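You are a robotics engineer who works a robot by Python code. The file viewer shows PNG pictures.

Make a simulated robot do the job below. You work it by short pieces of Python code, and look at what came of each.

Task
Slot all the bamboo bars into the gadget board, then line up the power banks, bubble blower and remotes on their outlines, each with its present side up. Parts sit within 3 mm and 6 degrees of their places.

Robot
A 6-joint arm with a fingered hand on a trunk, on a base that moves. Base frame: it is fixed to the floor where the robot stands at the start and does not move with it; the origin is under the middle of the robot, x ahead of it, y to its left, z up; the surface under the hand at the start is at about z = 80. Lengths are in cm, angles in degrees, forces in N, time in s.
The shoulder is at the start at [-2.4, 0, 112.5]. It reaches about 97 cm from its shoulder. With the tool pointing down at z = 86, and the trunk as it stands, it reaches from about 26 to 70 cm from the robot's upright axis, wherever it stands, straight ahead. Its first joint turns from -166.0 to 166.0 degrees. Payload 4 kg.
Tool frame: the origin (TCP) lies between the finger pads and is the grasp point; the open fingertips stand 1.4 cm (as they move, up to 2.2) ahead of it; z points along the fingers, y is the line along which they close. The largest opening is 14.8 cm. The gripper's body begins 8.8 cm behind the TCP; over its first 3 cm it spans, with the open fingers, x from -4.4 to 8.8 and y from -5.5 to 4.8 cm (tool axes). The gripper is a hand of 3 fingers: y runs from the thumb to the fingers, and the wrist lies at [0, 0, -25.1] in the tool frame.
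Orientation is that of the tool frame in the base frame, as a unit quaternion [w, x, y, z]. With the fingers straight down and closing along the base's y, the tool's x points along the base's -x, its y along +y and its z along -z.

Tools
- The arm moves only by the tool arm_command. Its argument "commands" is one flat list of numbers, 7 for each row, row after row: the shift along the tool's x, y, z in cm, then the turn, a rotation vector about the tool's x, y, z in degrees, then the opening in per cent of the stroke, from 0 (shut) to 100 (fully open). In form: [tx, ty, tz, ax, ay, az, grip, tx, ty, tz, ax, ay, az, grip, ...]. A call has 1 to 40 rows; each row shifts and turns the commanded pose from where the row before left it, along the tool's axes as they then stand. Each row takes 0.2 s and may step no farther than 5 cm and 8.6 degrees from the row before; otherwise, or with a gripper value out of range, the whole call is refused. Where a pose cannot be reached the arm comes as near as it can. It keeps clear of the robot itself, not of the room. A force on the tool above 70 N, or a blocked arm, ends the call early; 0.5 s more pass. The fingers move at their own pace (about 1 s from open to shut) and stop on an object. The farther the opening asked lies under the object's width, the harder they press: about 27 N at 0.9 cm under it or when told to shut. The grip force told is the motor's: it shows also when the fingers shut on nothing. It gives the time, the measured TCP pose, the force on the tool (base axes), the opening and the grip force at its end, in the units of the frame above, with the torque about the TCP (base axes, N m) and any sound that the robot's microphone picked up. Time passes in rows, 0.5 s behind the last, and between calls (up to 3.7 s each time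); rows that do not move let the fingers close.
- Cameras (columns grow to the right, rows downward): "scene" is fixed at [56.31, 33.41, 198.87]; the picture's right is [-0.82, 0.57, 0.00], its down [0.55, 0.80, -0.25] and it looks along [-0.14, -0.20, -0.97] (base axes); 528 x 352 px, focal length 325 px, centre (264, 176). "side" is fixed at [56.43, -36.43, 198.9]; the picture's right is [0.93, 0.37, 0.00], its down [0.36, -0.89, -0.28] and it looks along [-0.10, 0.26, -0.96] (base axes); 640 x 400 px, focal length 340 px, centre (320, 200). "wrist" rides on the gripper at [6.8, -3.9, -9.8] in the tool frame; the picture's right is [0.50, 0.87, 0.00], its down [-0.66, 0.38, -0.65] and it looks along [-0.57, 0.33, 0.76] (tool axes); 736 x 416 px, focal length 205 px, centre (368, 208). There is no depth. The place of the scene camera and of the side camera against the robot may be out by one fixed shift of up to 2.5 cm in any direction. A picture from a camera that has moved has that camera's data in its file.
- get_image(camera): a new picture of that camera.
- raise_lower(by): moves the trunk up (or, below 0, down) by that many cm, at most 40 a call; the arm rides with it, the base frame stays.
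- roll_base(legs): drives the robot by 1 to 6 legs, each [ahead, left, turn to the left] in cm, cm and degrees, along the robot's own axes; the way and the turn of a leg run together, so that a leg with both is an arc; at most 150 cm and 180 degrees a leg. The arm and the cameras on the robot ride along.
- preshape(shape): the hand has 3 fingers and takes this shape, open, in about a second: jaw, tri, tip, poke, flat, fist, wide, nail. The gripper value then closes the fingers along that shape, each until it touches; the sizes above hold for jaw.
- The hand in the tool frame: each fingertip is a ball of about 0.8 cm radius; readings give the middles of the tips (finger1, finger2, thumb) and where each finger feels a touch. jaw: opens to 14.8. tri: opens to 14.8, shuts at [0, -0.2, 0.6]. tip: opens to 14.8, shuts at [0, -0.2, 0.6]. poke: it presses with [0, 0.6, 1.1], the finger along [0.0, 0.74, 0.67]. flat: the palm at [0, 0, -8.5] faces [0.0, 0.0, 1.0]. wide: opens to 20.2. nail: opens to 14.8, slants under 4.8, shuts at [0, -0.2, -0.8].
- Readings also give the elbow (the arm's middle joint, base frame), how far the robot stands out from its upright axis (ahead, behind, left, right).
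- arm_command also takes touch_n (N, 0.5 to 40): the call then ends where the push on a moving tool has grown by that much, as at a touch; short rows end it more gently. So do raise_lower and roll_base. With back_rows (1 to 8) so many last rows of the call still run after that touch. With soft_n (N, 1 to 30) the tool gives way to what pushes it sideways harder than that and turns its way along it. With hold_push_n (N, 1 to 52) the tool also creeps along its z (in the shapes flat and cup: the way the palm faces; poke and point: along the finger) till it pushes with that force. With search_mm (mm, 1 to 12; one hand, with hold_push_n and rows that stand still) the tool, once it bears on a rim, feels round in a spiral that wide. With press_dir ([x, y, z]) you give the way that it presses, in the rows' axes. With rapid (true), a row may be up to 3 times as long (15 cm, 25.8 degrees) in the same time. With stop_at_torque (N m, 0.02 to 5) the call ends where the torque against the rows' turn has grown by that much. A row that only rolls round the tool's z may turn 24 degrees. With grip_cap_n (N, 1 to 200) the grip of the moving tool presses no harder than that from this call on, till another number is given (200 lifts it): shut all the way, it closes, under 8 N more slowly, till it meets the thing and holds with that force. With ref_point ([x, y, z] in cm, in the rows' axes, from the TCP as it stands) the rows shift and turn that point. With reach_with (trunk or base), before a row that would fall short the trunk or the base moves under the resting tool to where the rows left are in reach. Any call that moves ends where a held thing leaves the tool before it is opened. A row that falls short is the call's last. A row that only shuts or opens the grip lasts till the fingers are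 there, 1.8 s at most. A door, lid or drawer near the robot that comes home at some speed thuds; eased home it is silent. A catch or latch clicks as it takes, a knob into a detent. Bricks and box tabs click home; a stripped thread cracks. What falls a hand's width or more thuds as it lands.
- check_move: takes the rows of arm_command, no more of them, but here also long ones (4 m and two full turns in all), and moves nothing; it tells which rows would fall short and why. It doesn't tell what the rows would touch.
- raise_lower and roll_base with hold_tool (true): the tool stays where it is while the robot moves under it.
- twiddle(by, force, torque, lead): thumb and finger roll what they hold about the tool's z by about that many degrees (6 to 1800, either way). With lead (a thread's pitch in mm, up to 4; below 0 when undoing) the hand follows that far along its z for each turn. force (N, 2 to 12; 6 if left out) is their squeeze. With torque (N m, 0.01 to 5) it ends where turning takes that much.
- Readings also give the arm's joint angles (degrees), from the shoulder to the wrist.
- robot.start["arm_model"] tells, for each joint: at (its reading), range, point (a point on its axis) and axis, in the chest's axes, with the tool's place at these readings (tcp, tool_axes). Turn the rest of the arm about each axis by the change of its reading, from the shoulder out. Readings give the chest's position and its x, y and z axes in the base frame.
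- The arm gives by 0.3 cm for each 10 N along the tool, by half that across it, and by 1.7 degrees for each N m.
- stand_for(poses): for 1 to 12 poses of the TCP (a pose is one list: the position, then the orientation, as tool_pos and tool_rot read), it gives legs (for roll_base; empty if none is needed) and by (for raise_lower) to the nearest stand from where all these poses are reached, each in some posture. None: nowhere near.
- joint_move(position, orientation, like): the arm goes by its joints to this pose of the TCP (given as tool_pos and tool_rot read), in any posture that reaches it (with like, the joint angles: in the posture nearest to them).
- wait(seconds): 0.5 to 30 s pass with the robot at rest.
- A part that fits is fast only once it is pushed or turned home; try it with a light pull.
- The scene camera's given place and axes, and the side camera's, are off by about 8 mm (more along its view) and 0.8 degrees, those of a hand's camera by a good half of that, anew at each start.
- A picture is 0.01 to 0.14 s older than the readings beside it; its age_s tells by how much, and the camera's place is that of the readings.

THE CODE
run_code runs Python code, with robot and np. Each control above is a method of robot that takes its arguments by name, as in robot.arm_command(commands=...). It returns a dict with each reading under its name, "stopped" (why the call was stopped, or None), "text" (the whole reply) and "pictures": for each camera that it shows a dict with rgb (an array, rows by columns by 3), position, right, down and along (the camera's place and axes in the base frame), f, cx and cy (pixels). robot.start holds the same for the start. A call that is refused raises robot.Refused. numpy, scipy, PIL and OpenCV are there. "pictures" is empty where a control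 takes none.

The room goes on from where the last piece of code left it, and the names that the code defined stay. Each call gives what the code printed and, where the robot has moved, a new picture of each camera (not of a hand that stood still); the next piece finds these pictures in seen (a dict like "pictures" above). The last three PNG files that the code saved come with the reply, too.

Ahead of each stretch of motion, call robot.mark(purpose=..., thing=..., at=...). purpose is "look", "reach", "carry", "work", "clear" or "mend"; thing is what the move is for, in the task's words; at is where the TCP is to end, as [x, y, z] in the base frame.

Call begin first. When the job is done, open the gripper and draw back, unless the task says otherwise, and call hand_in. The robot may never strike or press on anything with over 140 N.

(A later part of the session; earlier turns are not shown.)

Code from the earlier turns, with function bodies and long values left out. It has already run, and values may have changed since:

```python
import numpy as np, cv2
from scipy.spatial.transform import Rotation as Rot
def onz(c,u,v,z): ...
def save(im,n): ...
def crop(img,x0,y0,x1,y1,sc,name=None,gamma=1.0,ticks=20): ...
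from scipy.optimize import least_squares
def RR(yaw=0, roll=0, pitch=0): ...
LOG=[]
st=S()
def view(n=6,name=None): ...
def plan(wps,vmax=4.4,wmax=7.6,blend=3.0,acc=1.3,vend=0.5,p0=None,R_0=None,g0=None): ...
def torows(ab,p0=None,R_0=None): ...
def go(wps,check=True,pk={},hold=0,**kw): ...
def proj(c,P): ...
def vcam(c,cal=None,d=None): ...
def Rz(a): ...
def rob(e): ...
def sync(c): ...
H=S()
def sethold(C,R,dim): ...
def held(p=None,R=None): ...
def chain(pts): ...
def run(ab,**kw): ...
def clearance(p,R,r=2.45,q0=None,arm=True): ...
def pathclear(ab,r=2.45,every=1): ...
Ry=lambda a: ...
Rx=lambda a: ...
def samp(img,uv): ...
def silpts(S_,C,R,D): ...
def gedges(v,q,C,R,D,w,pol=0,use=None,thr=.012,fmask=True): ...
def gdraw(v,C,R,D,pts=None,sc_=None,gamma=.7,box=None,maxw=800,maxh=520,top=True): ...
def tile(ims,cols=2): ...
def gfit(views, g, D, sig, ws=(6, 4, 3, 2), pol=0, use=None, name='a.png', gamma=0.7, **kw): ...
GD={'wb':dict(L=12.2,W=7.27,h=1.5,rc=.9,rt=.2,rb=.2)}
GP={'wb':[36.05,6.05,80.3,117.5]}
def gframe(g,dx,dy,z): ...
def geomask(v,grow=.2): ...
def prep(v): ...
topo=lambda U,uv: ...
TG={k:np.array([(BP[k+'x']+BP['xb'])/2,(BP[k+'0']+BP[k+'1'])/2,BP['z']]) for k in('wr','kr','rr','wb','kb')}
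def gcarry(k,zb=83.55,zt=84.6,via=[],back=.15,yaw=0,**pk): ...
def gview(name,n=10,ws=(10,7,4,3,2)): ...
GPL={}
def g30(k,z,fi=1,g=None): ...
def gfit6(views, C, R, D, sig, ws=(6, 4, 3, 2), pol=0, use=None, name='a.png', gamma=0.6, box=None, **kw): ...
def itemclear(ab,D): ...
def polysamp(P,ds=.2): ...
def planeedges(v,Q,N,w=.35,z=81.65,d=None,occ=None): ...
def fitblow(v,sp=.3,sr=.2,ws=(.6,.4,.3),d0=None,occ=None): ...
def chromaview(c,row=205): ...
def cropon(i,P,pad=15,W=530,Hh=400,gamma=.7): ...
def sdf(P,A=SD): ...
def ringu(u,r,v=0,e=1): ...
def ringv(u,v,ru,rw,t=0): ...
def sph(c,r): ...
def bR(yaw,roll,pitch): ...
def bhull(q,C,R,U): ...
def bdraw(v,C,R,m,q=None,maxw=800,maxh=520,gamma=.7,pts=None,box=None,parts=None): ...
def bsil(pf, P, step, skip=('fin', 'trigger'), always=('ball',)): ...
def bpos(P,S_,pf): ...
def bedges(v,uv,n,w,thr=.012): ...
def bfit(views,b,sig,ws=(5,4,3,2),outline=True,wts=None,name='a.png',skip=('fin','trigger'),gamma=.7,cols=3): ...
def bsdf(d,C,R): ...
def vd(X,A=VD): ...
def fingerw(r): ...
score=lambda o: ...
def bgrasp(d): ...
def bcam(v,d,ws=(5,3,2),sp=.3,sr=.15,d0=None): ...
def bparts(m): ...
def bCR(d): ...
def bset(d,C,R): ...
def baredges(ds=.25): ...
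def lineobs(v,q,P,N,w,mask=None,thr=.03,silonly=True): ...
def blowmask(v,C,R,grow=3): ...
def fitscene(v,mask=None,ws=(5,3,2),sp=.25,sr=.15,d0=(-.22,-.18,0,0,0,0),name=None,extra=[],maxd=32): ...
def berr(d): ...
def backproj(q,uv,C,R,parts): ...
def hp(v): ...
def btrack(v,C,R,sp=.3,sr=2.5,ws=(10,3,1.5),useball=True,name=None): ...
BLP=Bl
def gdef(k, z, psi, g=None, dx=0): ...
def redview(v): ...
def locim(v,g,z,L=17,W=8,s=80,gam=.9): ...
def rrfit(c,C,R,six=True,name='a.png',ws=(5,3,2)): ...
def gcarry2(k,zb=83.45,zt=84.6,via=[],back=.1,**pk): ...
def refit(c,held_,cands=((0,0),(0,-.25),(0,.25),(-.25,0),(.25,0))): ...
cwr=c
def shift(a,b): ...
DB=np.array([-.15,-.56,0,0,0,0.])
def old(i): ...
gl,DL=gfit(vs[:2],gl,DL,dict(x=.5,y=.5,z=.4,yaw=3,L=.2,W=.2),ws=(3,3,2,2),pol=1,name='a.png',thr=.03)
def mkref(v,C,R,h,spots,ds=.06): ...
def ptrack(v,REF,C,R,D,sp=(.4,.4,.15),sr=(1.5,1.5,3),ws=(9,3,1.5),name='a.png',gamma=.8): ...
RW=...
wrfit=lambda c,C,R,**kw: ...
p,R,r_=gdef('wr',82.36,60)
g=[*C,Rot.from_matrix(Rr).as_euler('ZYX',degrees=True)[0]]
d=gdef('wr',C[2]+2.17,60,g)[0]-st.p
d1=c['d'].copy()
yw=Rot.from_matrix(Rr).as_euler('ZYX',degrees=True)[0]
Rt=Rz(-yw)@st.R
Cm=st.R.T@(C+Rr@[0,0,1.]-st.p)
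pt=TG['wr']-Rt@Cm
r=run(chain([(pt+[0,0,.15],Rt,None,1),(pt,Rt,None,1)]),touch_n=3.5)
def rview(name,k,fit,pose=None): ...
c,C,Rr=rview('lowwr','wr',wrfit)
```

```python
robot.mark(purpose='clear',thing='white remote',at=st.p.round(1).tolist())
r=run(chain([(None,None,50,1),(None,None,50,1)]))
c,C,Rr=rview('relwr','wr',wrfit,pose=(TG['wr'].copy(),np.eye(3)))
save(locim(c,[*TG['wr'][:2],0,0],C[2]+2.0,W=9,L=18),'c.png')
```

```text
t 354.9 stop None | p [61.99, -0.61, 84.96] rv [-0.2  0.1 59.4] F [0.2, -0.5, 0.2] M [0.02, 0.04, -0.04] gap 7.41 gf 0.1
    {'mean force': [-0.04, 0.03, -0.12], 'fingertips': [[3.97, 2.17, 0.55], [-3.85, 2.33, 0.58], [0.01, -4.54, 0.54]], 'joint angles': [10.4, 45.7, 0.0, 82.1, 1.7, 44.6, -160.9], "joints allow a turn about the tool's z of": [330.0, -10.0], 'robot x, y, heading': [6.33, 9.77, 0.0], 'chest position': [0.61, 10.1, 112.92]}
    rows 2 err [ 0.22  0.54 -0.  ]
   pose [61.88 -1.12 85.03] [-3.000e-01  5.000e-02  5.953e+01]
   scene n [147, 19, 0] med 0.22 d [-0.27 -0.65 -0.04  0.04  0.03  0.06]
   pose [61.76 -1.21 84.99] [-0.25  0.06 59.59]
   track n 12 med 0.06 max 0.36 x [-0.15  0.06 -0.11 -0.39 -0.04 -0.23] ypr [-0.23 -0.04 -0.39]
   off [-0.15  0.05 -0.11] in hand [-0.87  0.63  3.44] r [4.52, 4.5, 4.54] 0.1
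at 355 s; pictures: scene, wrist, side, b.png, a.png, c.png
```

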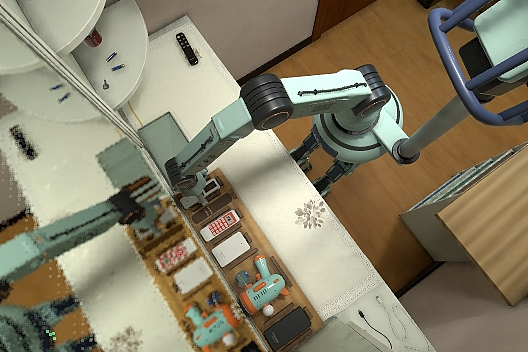

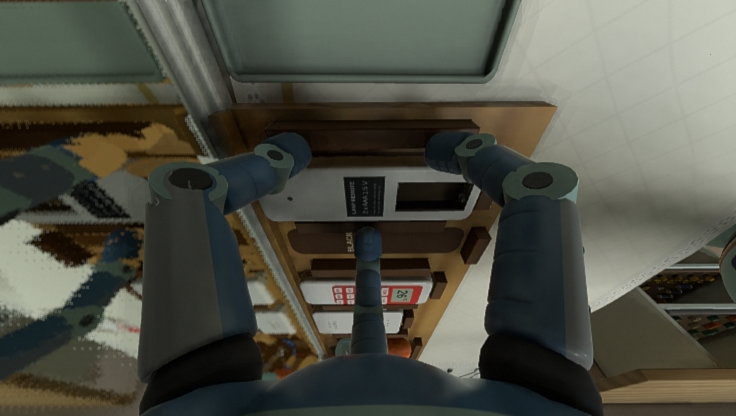

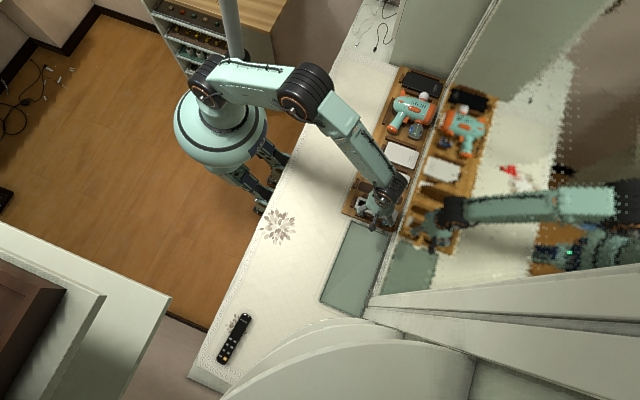

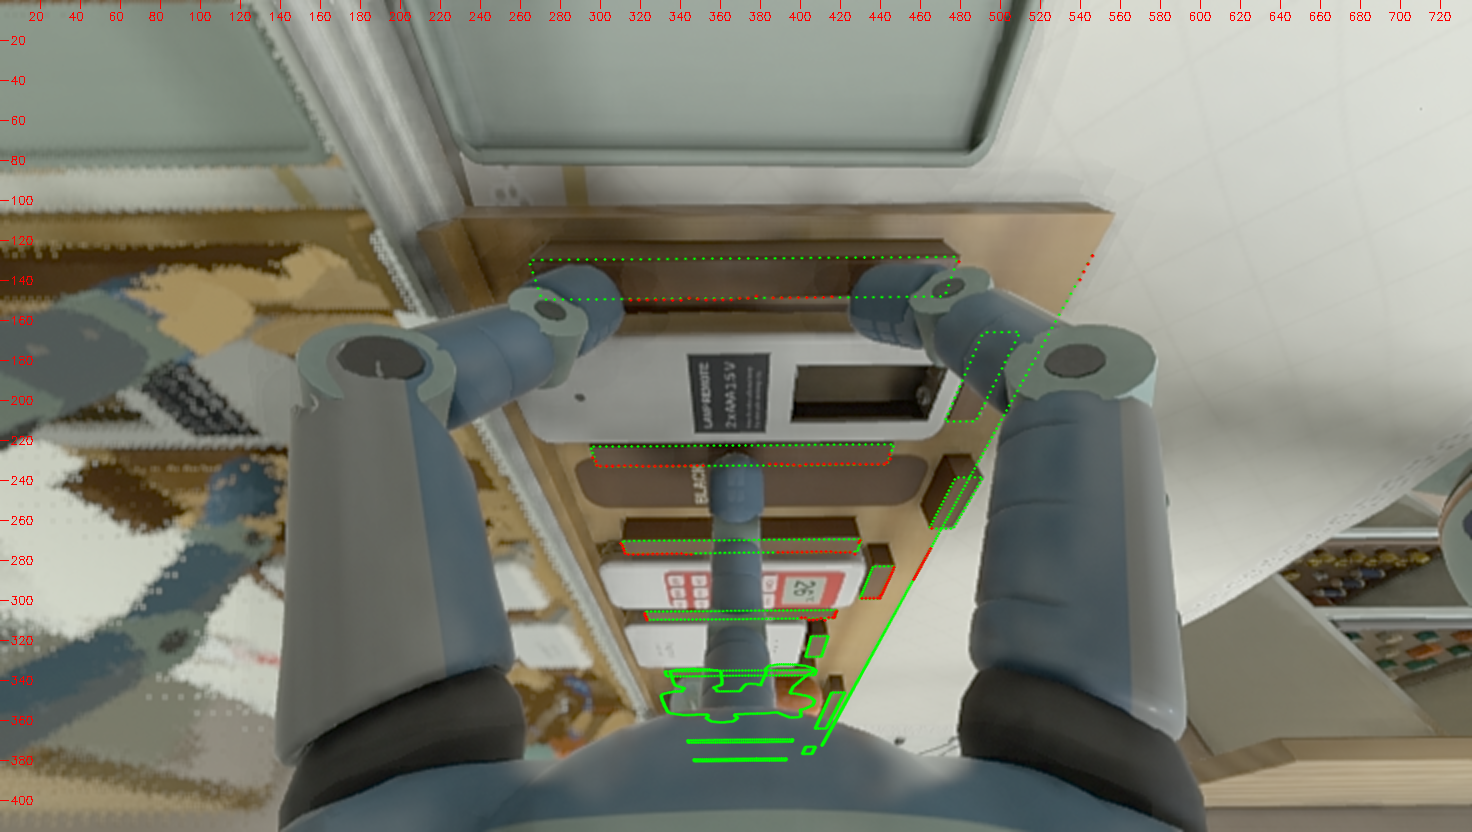

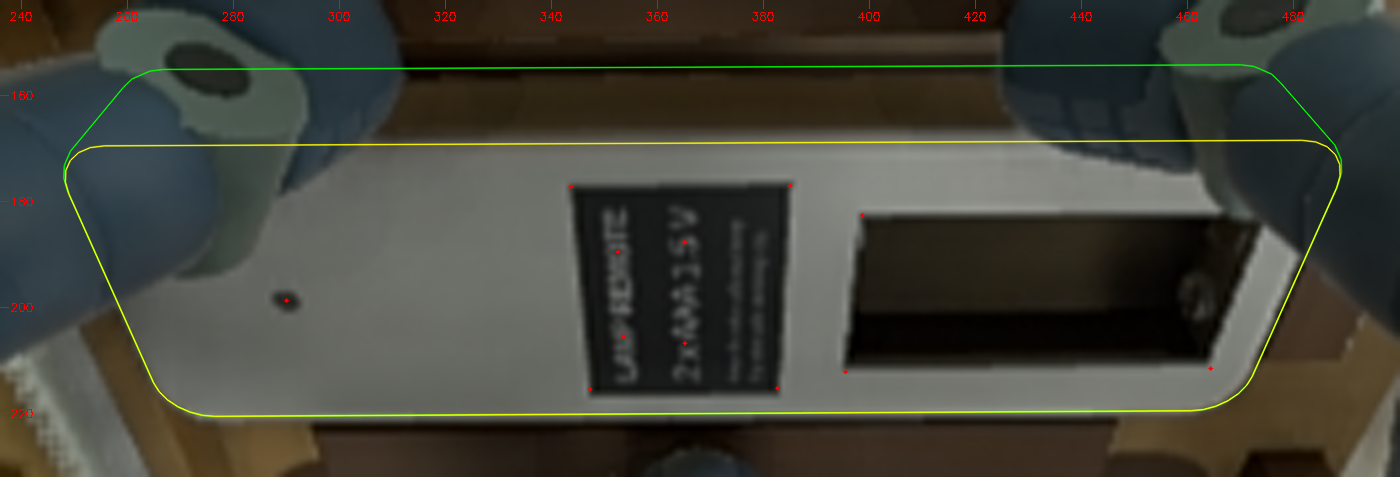

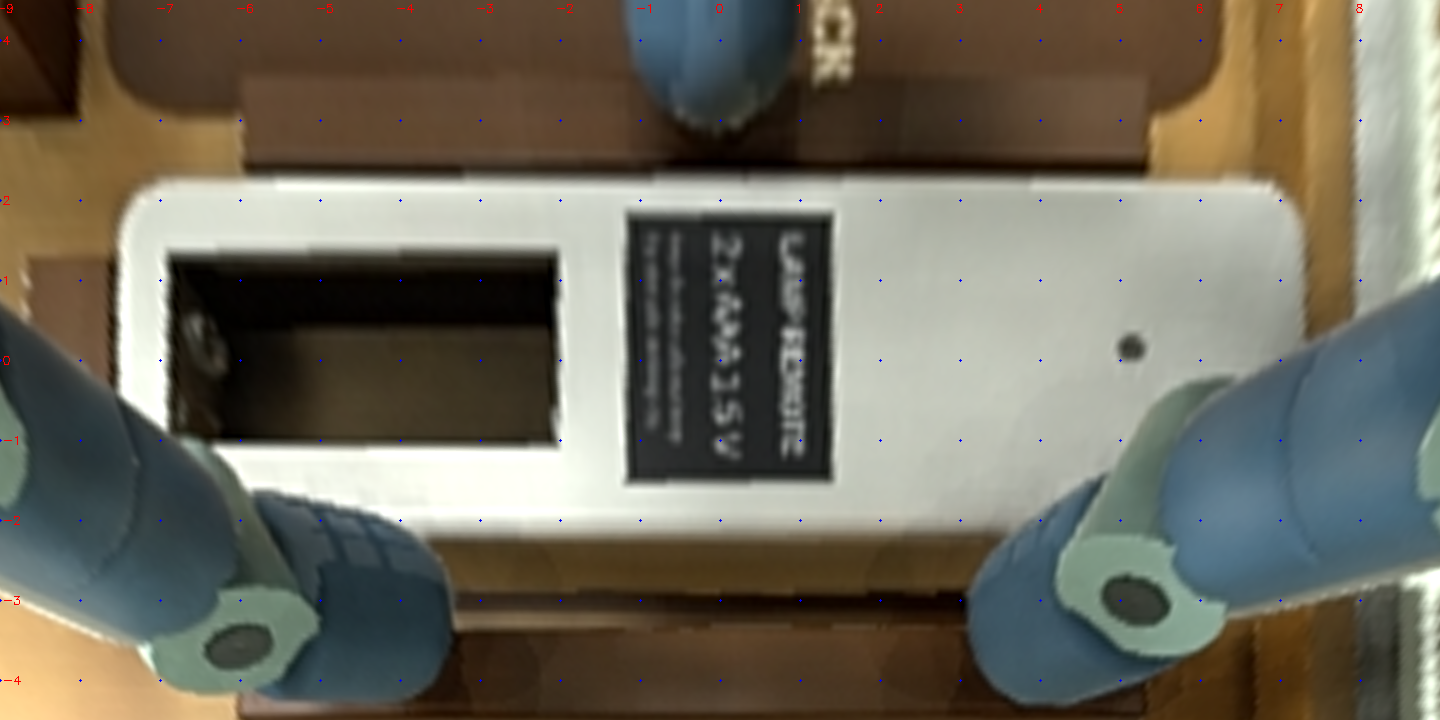

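```python
GP['wr']=[*C[:2],81.65,-.2];GPL['wr']=(np.array([*C[:2],82.65]),np.eye(3),np.array([15.2,4.6,2.1]))
GP['kr']=[34.3,-56.27,80.2,83.5]
for dx,tilt in((0,0),(1,0),(0,3),(1,2),(1,4)):
    p,R,r_=gdef('kr',82.2,-120,dx=dx);R=Rx(-tilt)@R
    ab=[(st.p+[0,0,4],st.R,50),(np.array([42,-25,88.]),RR(10),50),(p+[0,0,3.2],R,50),(p,R,50)]
    t=robot.check_move(commands=torows(ab))['text'].split('\n')[0][:200];cl=clearance(p+[0,.37,0],R,4.5,q0=[60,60,0,50,5,60,-100]);print(dx,tilt,p.round(1),(R[:,2]).round(2),t,cl[0],cl[1].round(0),round(float(cl[2]),3))
```

```text
0 0 [ 33.5 -56.2  82.2] [ 0.  0. -1.] every row is in reach {} [  65.   85.    0.   12.    7.   79. -120.] 0.124
1 0 [ 33.6 -55.2  82.2] [ 0.  0. -1.] every row is in reach {} [  65.   78.    0.   28.    7.   71. -121.] 0.0
0 3 [ 33.5 -56.2  82.2] [ 0.   -0.05 -1.  ] every row is in reach {} [  65.   76.    0.   31.    6.   67. -120.] 0.0
1 2 [ 33.6 -55.2  82.2] [ 0.   -0.03 -1.  ] every row is in reach {} [  65.   74.    0.   35.    7.   66. -120.] 0.0
1 4 [ 33.6 -55.2  82.2] [ 0.   -0.07 -1.  ] every row is in reach {} [  64.   71.    0.   41.    6.   61. -120.] 0.0
at 355 s; pictures: scene, wrist, side
```

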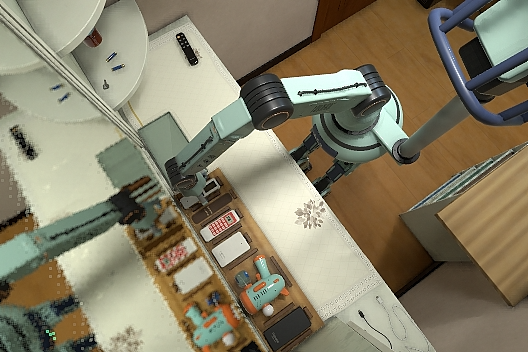

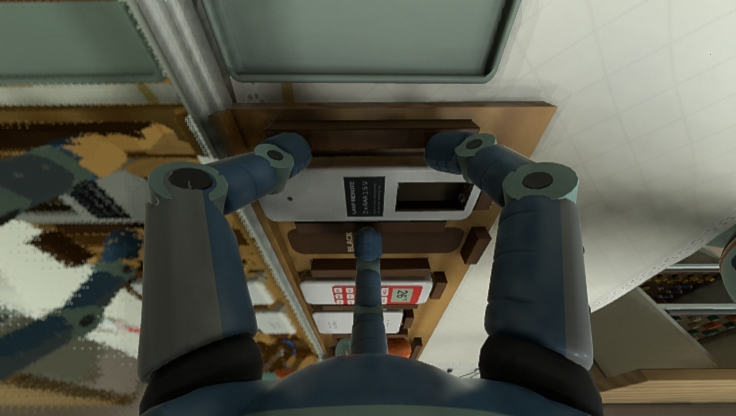

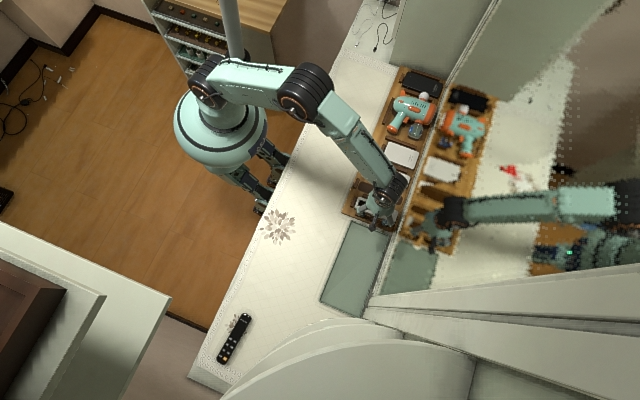

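```python
p,R,r_=gdef('kr',85.4,-120,dx=1.0);print(p,r_)
wps=[(st.p+[0,0,2.8],None,50),([45,-27,88.6],RR(10),51),(p+[0,0,2],R,52),(p,R,52)]
pk=dict(blend=2,vmax=4.5)
ab=plan(wps,**pk);print(len(ab),pathclear(ab))
robot.mark(purpose='reach',thing='black remote',at=[round(p[0],1),round(p[1],1),82.1])
go(wps,pk=pk,hold=1)
c=view(12,'overkr');prep(c);c['d']=DB.copy();sync(c);ckr=c
save(crop(c['rgb'],0,0,736,416,2,gamma=.7),'b.png')
save(np.vstack([locim(c,GP['kr'],81.9,W=7,L=20,s=70,gam=.6),locim(old(132),GP['kr'],81.9,W=7,L=20,s=70,gam=.6)]),'a.png');print(LOG[132]['name'])
```

```text
[ 33.58522667 -55.18209213  85.4       ] 3.3333333333333335
18 {'mirror': (2.6, 'hand', 0), 'shelf2': (6.0, 'wrist', 14)}
t 359.0 stop None | p [33.63, -54.49, 85.28] rv [  0.1  -0.2 -36.5] F [0.6, 0.2, 0.3] M [-0.02, 0.05, -0.03] gap 7.65 gf 0.1
    {'fingertips': [[3.86, 2.24, 0.62], [-4.0, 2.3, 0.66], [0.06, -4.56, 0.49]], 'joint angles': [65.1, 73.1, 0.0, 32.2, 7.5, 71.6, -120.6], "joints allow a turn about the tool's z of": [290.0, -50.0], 'robot x, y, heading': [6.33, 9.77, 0.0], 'chest position': [0.61, 10.11, 112.92]}
    rows 19 err [ 0.04  0.69 -0.12] [ 0.04 -0.25  0.03]
   pose [ 33.46 -55.06  85.29] [  0.15  -0.18 -36.46]
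overbl
at 359 s; pictures: scene, wrist, side, b.png, a.png
```

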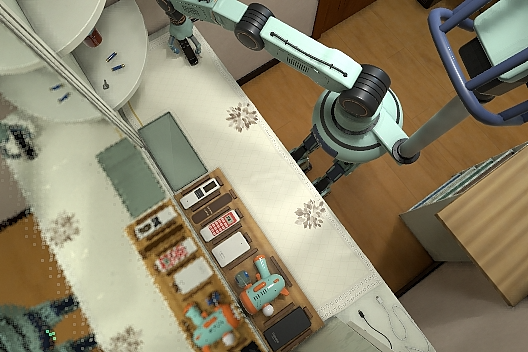

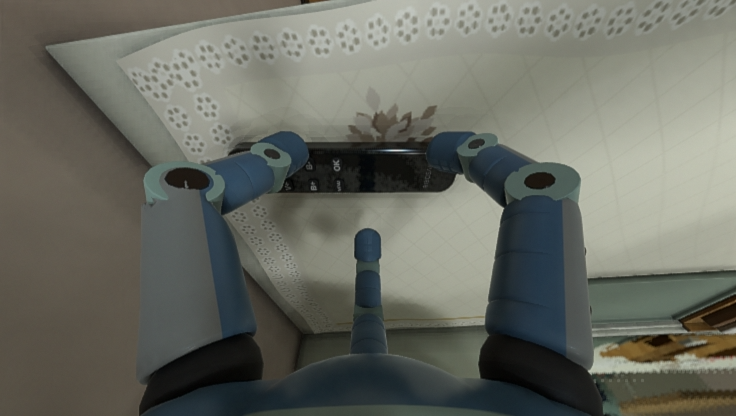

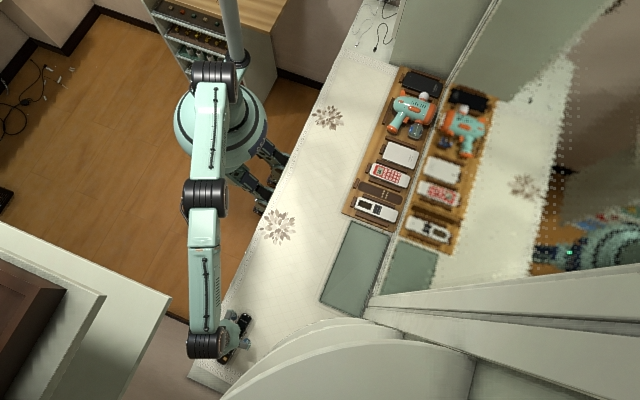

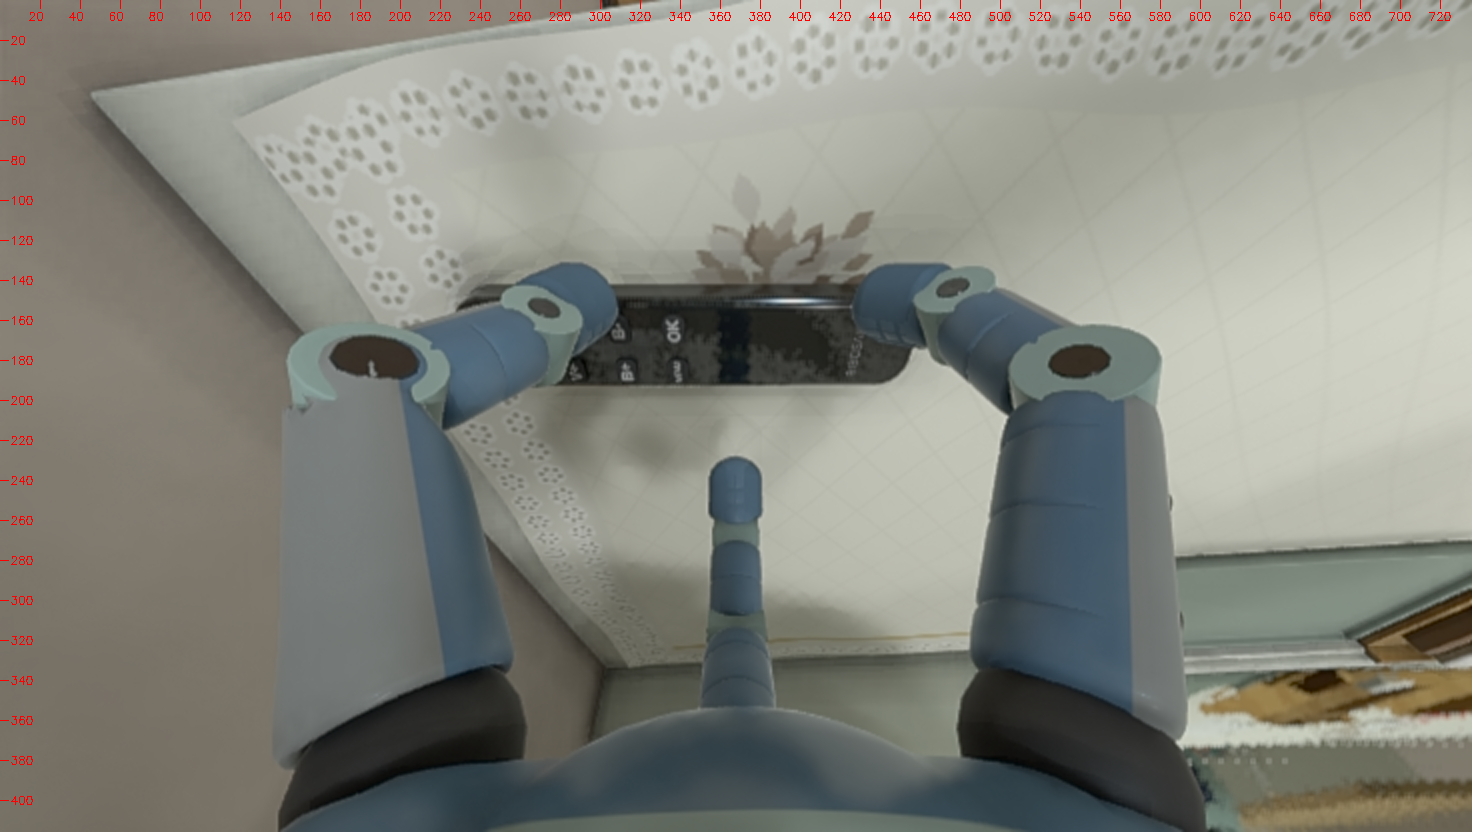

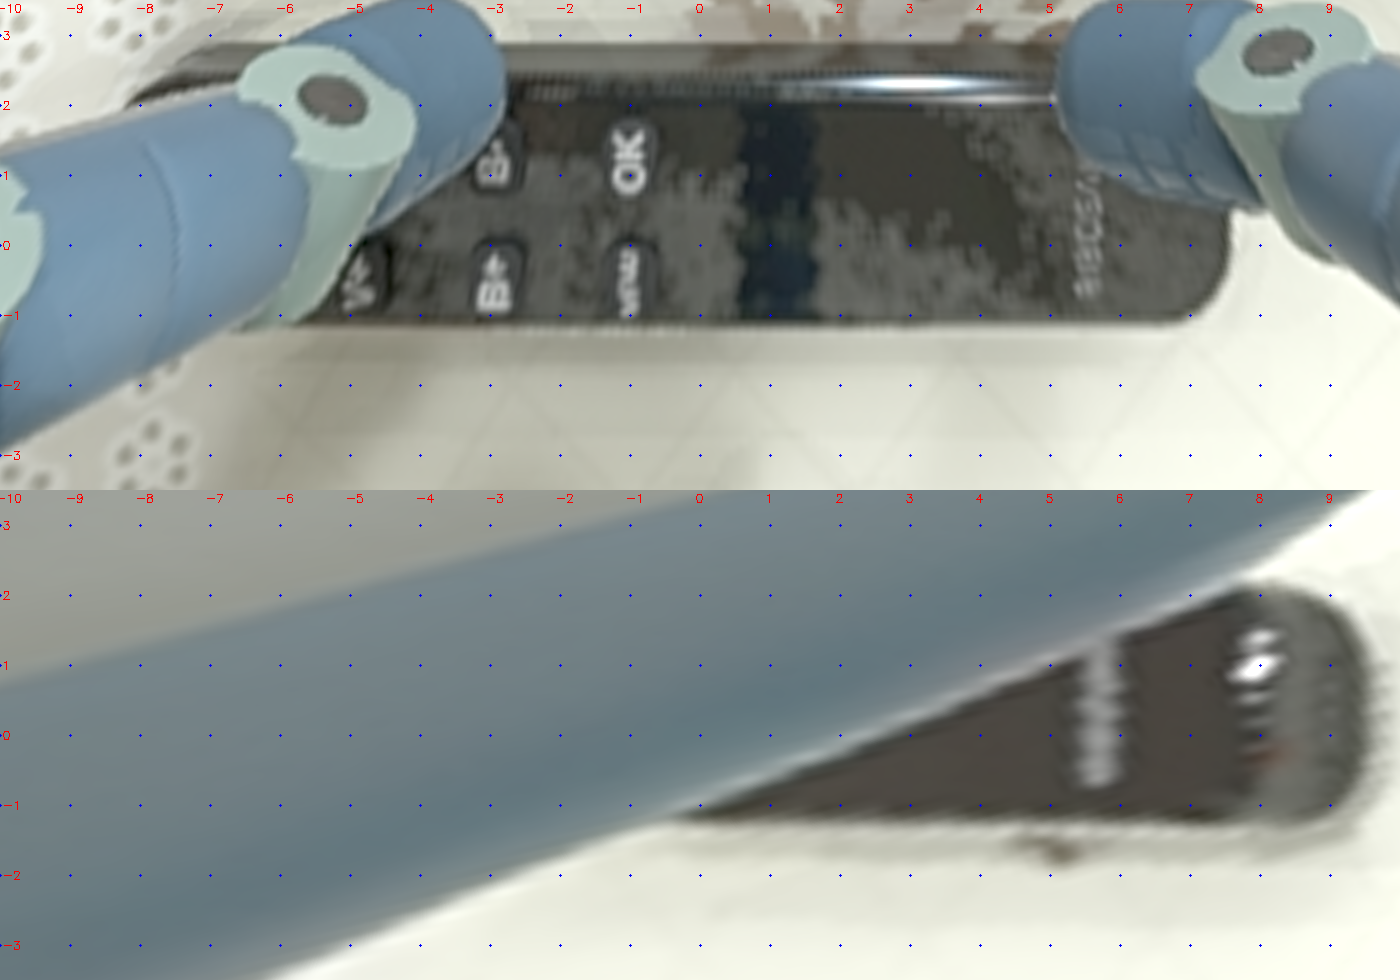

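```python
c['fm']=geomask(c,grow=.05)
v2=old(132);v2['fm']=geomask(v2,grow=0)
for rt,rb in((.3,.3),(.45,.5),(.6,.7)):
    D0=dict(GD['kr'],h=1.7,rt=rt,rb=rb);g0=[*gframe(GP['kr'],-.5,.6,0)[:2],80.2,83.5]
    g,D=gfit([c],g0,D0,dict(x=.5,y=.5,yaw=3,h=.5,rc=.2),ws=(6,4,3,2),pol=1,name='a.png',thr=.05,gamma=.5)
g2,D2=gfit([c,v2],g,dict(D,rt=.45,rb=.5),dict(x=.5,y=.5,yaw=3,h=.5,z=.2),ws=(3,2),pol=1,name='b.png',thr=.05,gamma=.5)
```

```text
n [75] med [0.22] {'x': 33.89, 'y': -56.63, 'yaw': 83.66, 'h': 1.4, 'rc': 1.09}
  n [75] med [0.22] {'x': 33.82, 'y': -56.67, 'yaw': 83.69, 'h': 1.59, 'rc': 1.09}
  n [76] med [0.19] {'x': 33.74, 'y': -56.72, 'yaw': 83.66, 'h': 1.79, 'rc': 1.09}
  n [76, 9] med [0.21, 0.79] {'x': 33.81, 'y': -56.63, 'yaw': 83.76, 'h': 1.59, 'z': 80.22}
at 359 s; pictures: a.png, b.png
```

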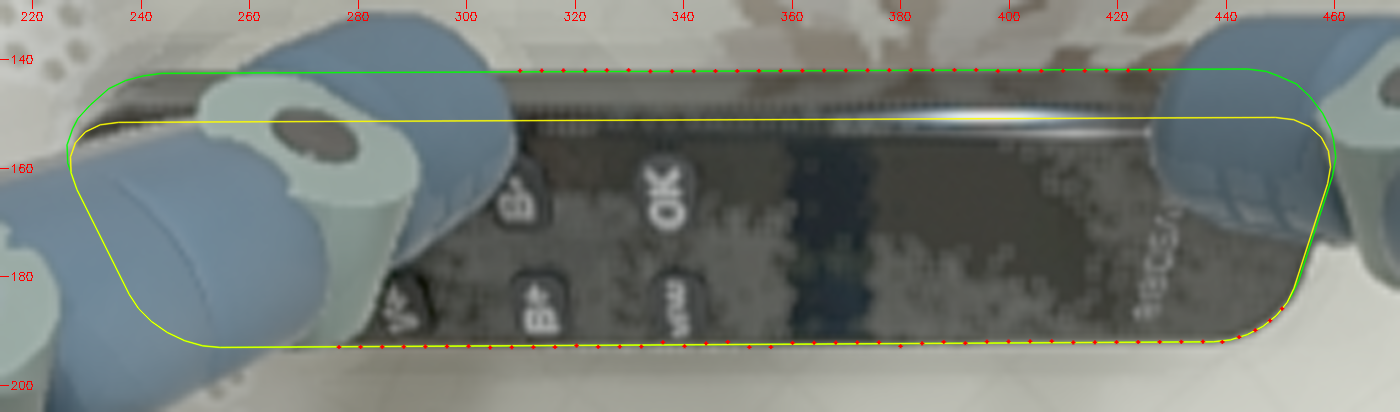

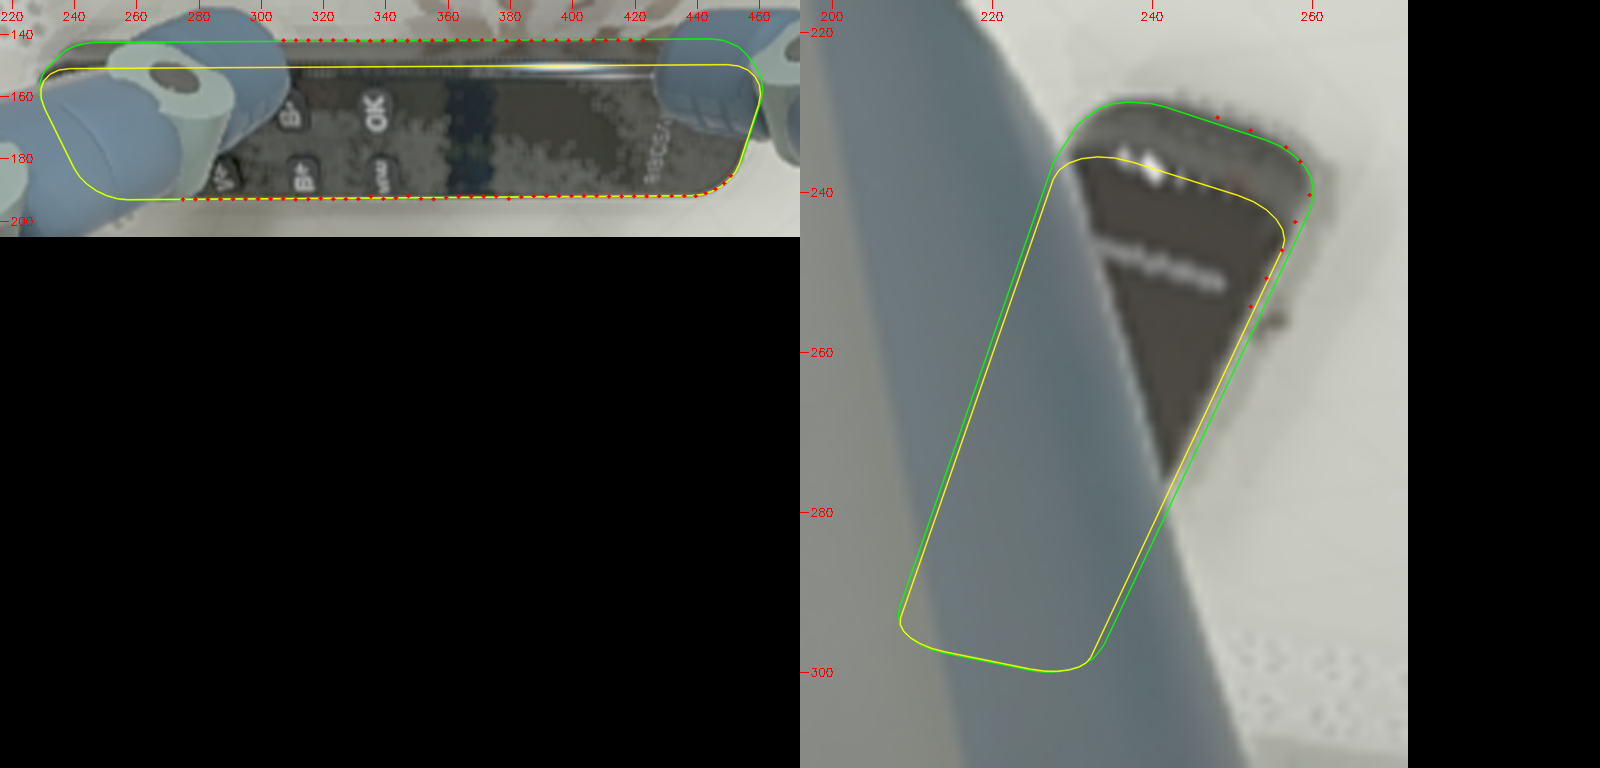

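```python
GD['kr'].update(h=1.65,rt=.48,rb=.55,rc=1.09);GP['kr']=[33.8,-56.68,80.2,83.68]
p,R,r_=gdef('kr',81.9,-120,dx=1.2);print(p-st.p)
r=run(chain([(p+[0,0,1.3],R,51,2),(p,R,47,3)]),touch_n=4)
c=view(10,'atkr');prep(c);c['d']=DB.copy();sync(c);c['fm']=geomask(c,grow=.05);cka=c
g,D=gfit([c],GP['kr'],GD['kr'],dict(x=.5,y=.5,yaw=3,z=.1),ws=(6,4,3,2),pol=1,name='b.png',thr=.05,gamma=.5);d=gdef('kr',g[2]+1.7,-120,g,dx=1.2)[0]-st.p;print(d);gka=g
assert r['stopped'] is None and np.abs(d).max()<.3
r=run(chain([(None,None,38,1),(None,None,31,1),(None,None,24,1),(None,None,24,1)]),grip_cap_n=8)
print(r['touch'],[round(float(np.hypot(*t[:2])),2) for t in r['fingertips']],r['finger_force'])
c=view(10,'gripkr');prep(c);c['d']=DB.copy();sync(c);c['fm']=geomask(c,grow=.05);ckg=c
g,D=gfit([c],g,GD['kr'],dict(x=.5,y=.5,yaw=3,z=.05),ws=(8,5,3,2),pol=1,name='a.png',thr=.05,gamma=.5);sethold(np.array(g[:3]),Rz(g[3]),[16.45,3.8,1.65]);print(H.t)
```

```text
[-0.35294479 -0.33219293 -3.38548299]
t 360.8 stop None | p [33.21, -54.78, 81.95] rv [  0.    0.2 -36.6] F [-0.5, -0.8, -0.8] M [0.0, 0.02, 0.0] gap 6.91 gf 0.0
    {'fingertips': [[3.62, 2.12, 0.52], [-3.74, 2.13, 0.58], [-0.05, -4.19, 0.57]], 'joint angles': [65.0, 77.2, 0.0, 29.1, 7.0, 70.7, -120.5], "joints allow a turn about the tool's z of": [290.0, -50.0], 'robot x, y, heading': [6.33, 9.77, 0.0], 'chest position': [0.61, 10.1, 112.92]}
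    rows 5 err [0.11 0.62 0.05]
   pose [ 33.06 -55.35  81.93] [ -0.06   0.23 -36.56]
  n [73] med [0.04] {'x': 33.83, 'y': -56.7, 'yaw': 83.5, 'z': 80.17}
[ 0.0748038  -0.06232191 -0.05759842]
t 362.5 stop None | p [33.21, -54.8, 81.98] rv [ -0.1   0.2 -36.8] F [0.5, 0.9, -0.2] M [0.02, -0.03, 0.0] gap 4.74 gf 8.3
    {'mean force': [0.03, -0.1, -0.07], 'fingertips': [[2.39, 0.94, 0.4], [-2.89, 1.66, 0.6], [-0.04, -2.84, 0.53]], 'touch': [[1.81, 1.31, 0.38], [-2.44, 1.47, 0.55], [-0.53, -2.42, 0.56]], 'joint angles': [65.0, 77.2, 0.0, 29.2, 7.0, 70.6, -120.5], "joints allow a turn about the tool's z of": [290.0, -50.0], 'robot x, y, heading': [6.33, 9.77, 0.0], 'chest position': [0.61, 10.1, 112.92]}
    rows 4 err [0.15 0.55 0.05]
[[1.81, 1.31, 0.38], [-2.44, 1.47, 0.55], [-0.53, -2.42, 0.56]] [2.57, 3.33, 2.84] 8.3
   pose [ 33.06 -55.37  81.96] [ -0.14   0.21 -36.68]
  n [47] med [0.24] {'x': 33.93, 'y': -56.71, 'yaw': 85.09, 'z': 80.13}
[-1.49591401 -0.54796213  1.82889794]
at 362 s; pictures: scene, wrist, side, b.png, a.png
```

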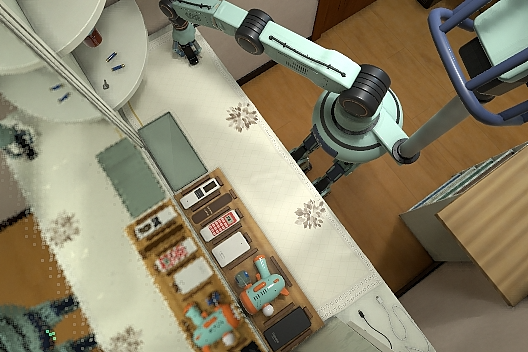

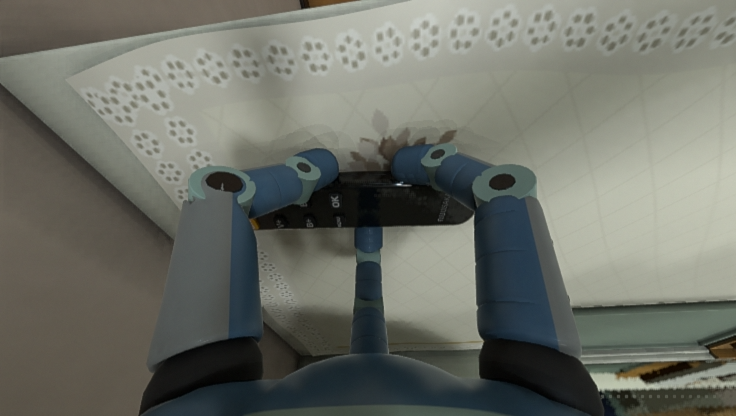

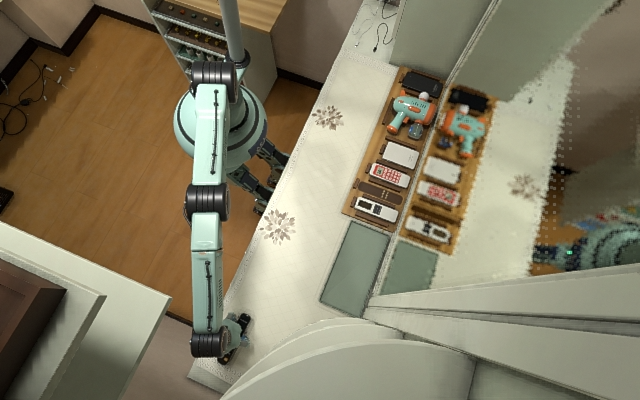

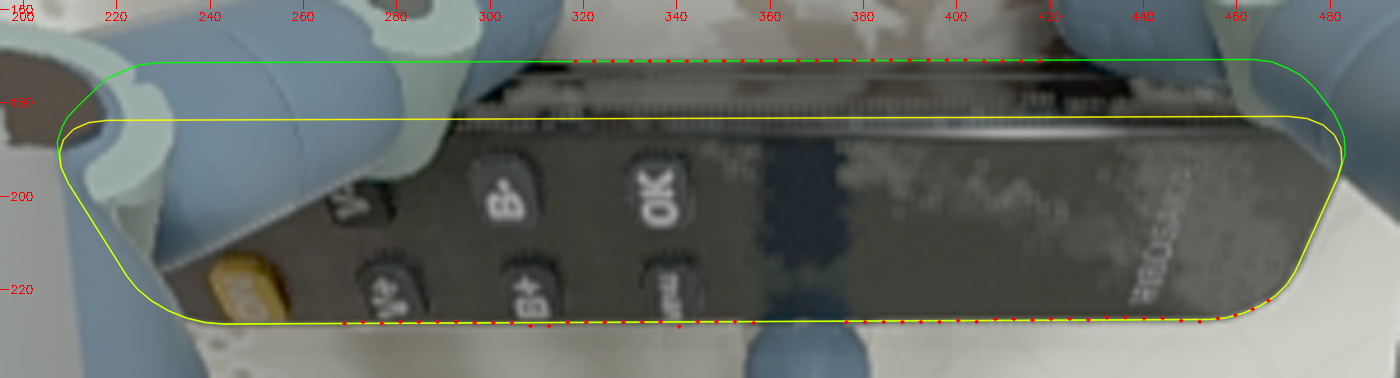

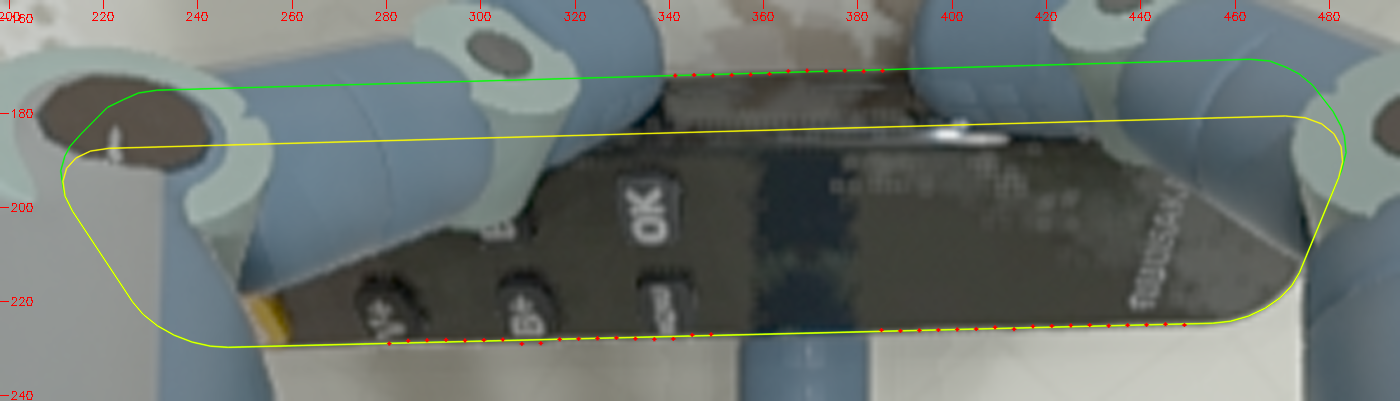

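```python
Ck,Rk=np.array(gka[:3]),Rz(gka[3]);q=vcam(cka);spots=[]
for u,v_,hw in((336,199,.5),(303,199,.45),(338,219,.38),(308,220,.38),(279,220,.38),(442,216,.36),(446,204,.36)):
    l=Rk.T@(onz(q,u,v_,Ck[2]+1.75)-Ck);spots.append((l[0],l[1],hw))
print(np.round(spots,2));RK=mkref(cka,Ck,Rk,1.75,spots)
krfit=lambda c,C,R,**kw:ptrack(c,RK,C,R,GD['kr'],gamma=.5,**kw)
C,Rr=krfit(c,*held()[:2],name=None);sethold(C,Rr,[16.45,3.8,1.65]);print(H.t)
gcarry2('kr',zb=83.7,zt=85.0,via=[(44,-27,.3,.5)],back=.05,vmax=4.2)
print(st.r['touch'])
c,C,Rr=rview('hovkr','kr',krfit)
```

```text
[[-0.58  0.83  0.5 ]
 [-2.5   0.84  0.45]
 [-0.61 -0.78  0.38]
 [-2.53 -0.86  0.38]
 [-4.37 -0.85  0.38]
 [ 5.97 -0.56  0.36]
 [ 5.98  0.42  0.36]]
   track n 4 med 0.06 max 0.19 x [ 0.01 -0.06 -0.   -0.18  0.29  0.04] ypr [85.13  0.2   0.27]
[-1.53994122 -0.60192749  1.83281641]
   path 23 {'mirror': (2.7, 'hand', 22)} {'z': (83.68, 22), 'mirror': (1.2, 22)}
t 367.6 stop None | p [62.4, 8.37, 85.56] rv [ 3.000e-01  1.000e-01 -1.214e+02] F [-0.2, 0.0, -1.0] M [0.0, -0.03, -0.01] gap 4.56 gf 8.2
    {'fingertips': [[2.31, 0.99, 0.39], [-2.86, 1.84, 0.66], [0.05, -2.66, 0.54]], 'touch': [[1.73, 1.3, 0.41], [-2.53, 1.55, 0.63], [-0.45, -2.37, 0.43]], 'joint angles': [1.7, 44.3, 0.0, 83.7, 0.5, 44.3, 29.6], "joints allow a turn about the tool's z of": [140.0, -200.0], 'robot x, y, heading': [6.33, 9.77, 0.0], 'chest position': [0.6, 10.1, 112.92]}
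    rows 24 err [0.06 0.63 0.03] [ 0.21 -0.14  0.38]
[[1.73, 1.3, 0.41], [-2.53, 1.55, 0.63], [-0.45, -2.37, 0.43]]
   pose [62.19  7.83 85.57] [ 2.2000e-01  1.1000e-01 -1.2145e+02]
   scene n [84, 32, 0] med 0.23 d [-0.35 -0.62 -0.06 -0.23 -0.02  0.02]
   pose [61.98  7.77 85.51] [ 1.1000e-01 -1.5000e-01 -1.2143e+02]
   track n 4 med 0.07 max 0.19 x [-0.   -0.08 -0.01  0.45 -1.18  0.54] ypr [ 0.92 -1.21  0.41]
   off [-0.38 -0.06  2.01] in hand [-1.58 -0.54  1.84] r [2.51, 3.4, 2.66] 8.2
at 368 s; pictures: scene, wrist, side, b.png, a.png
```

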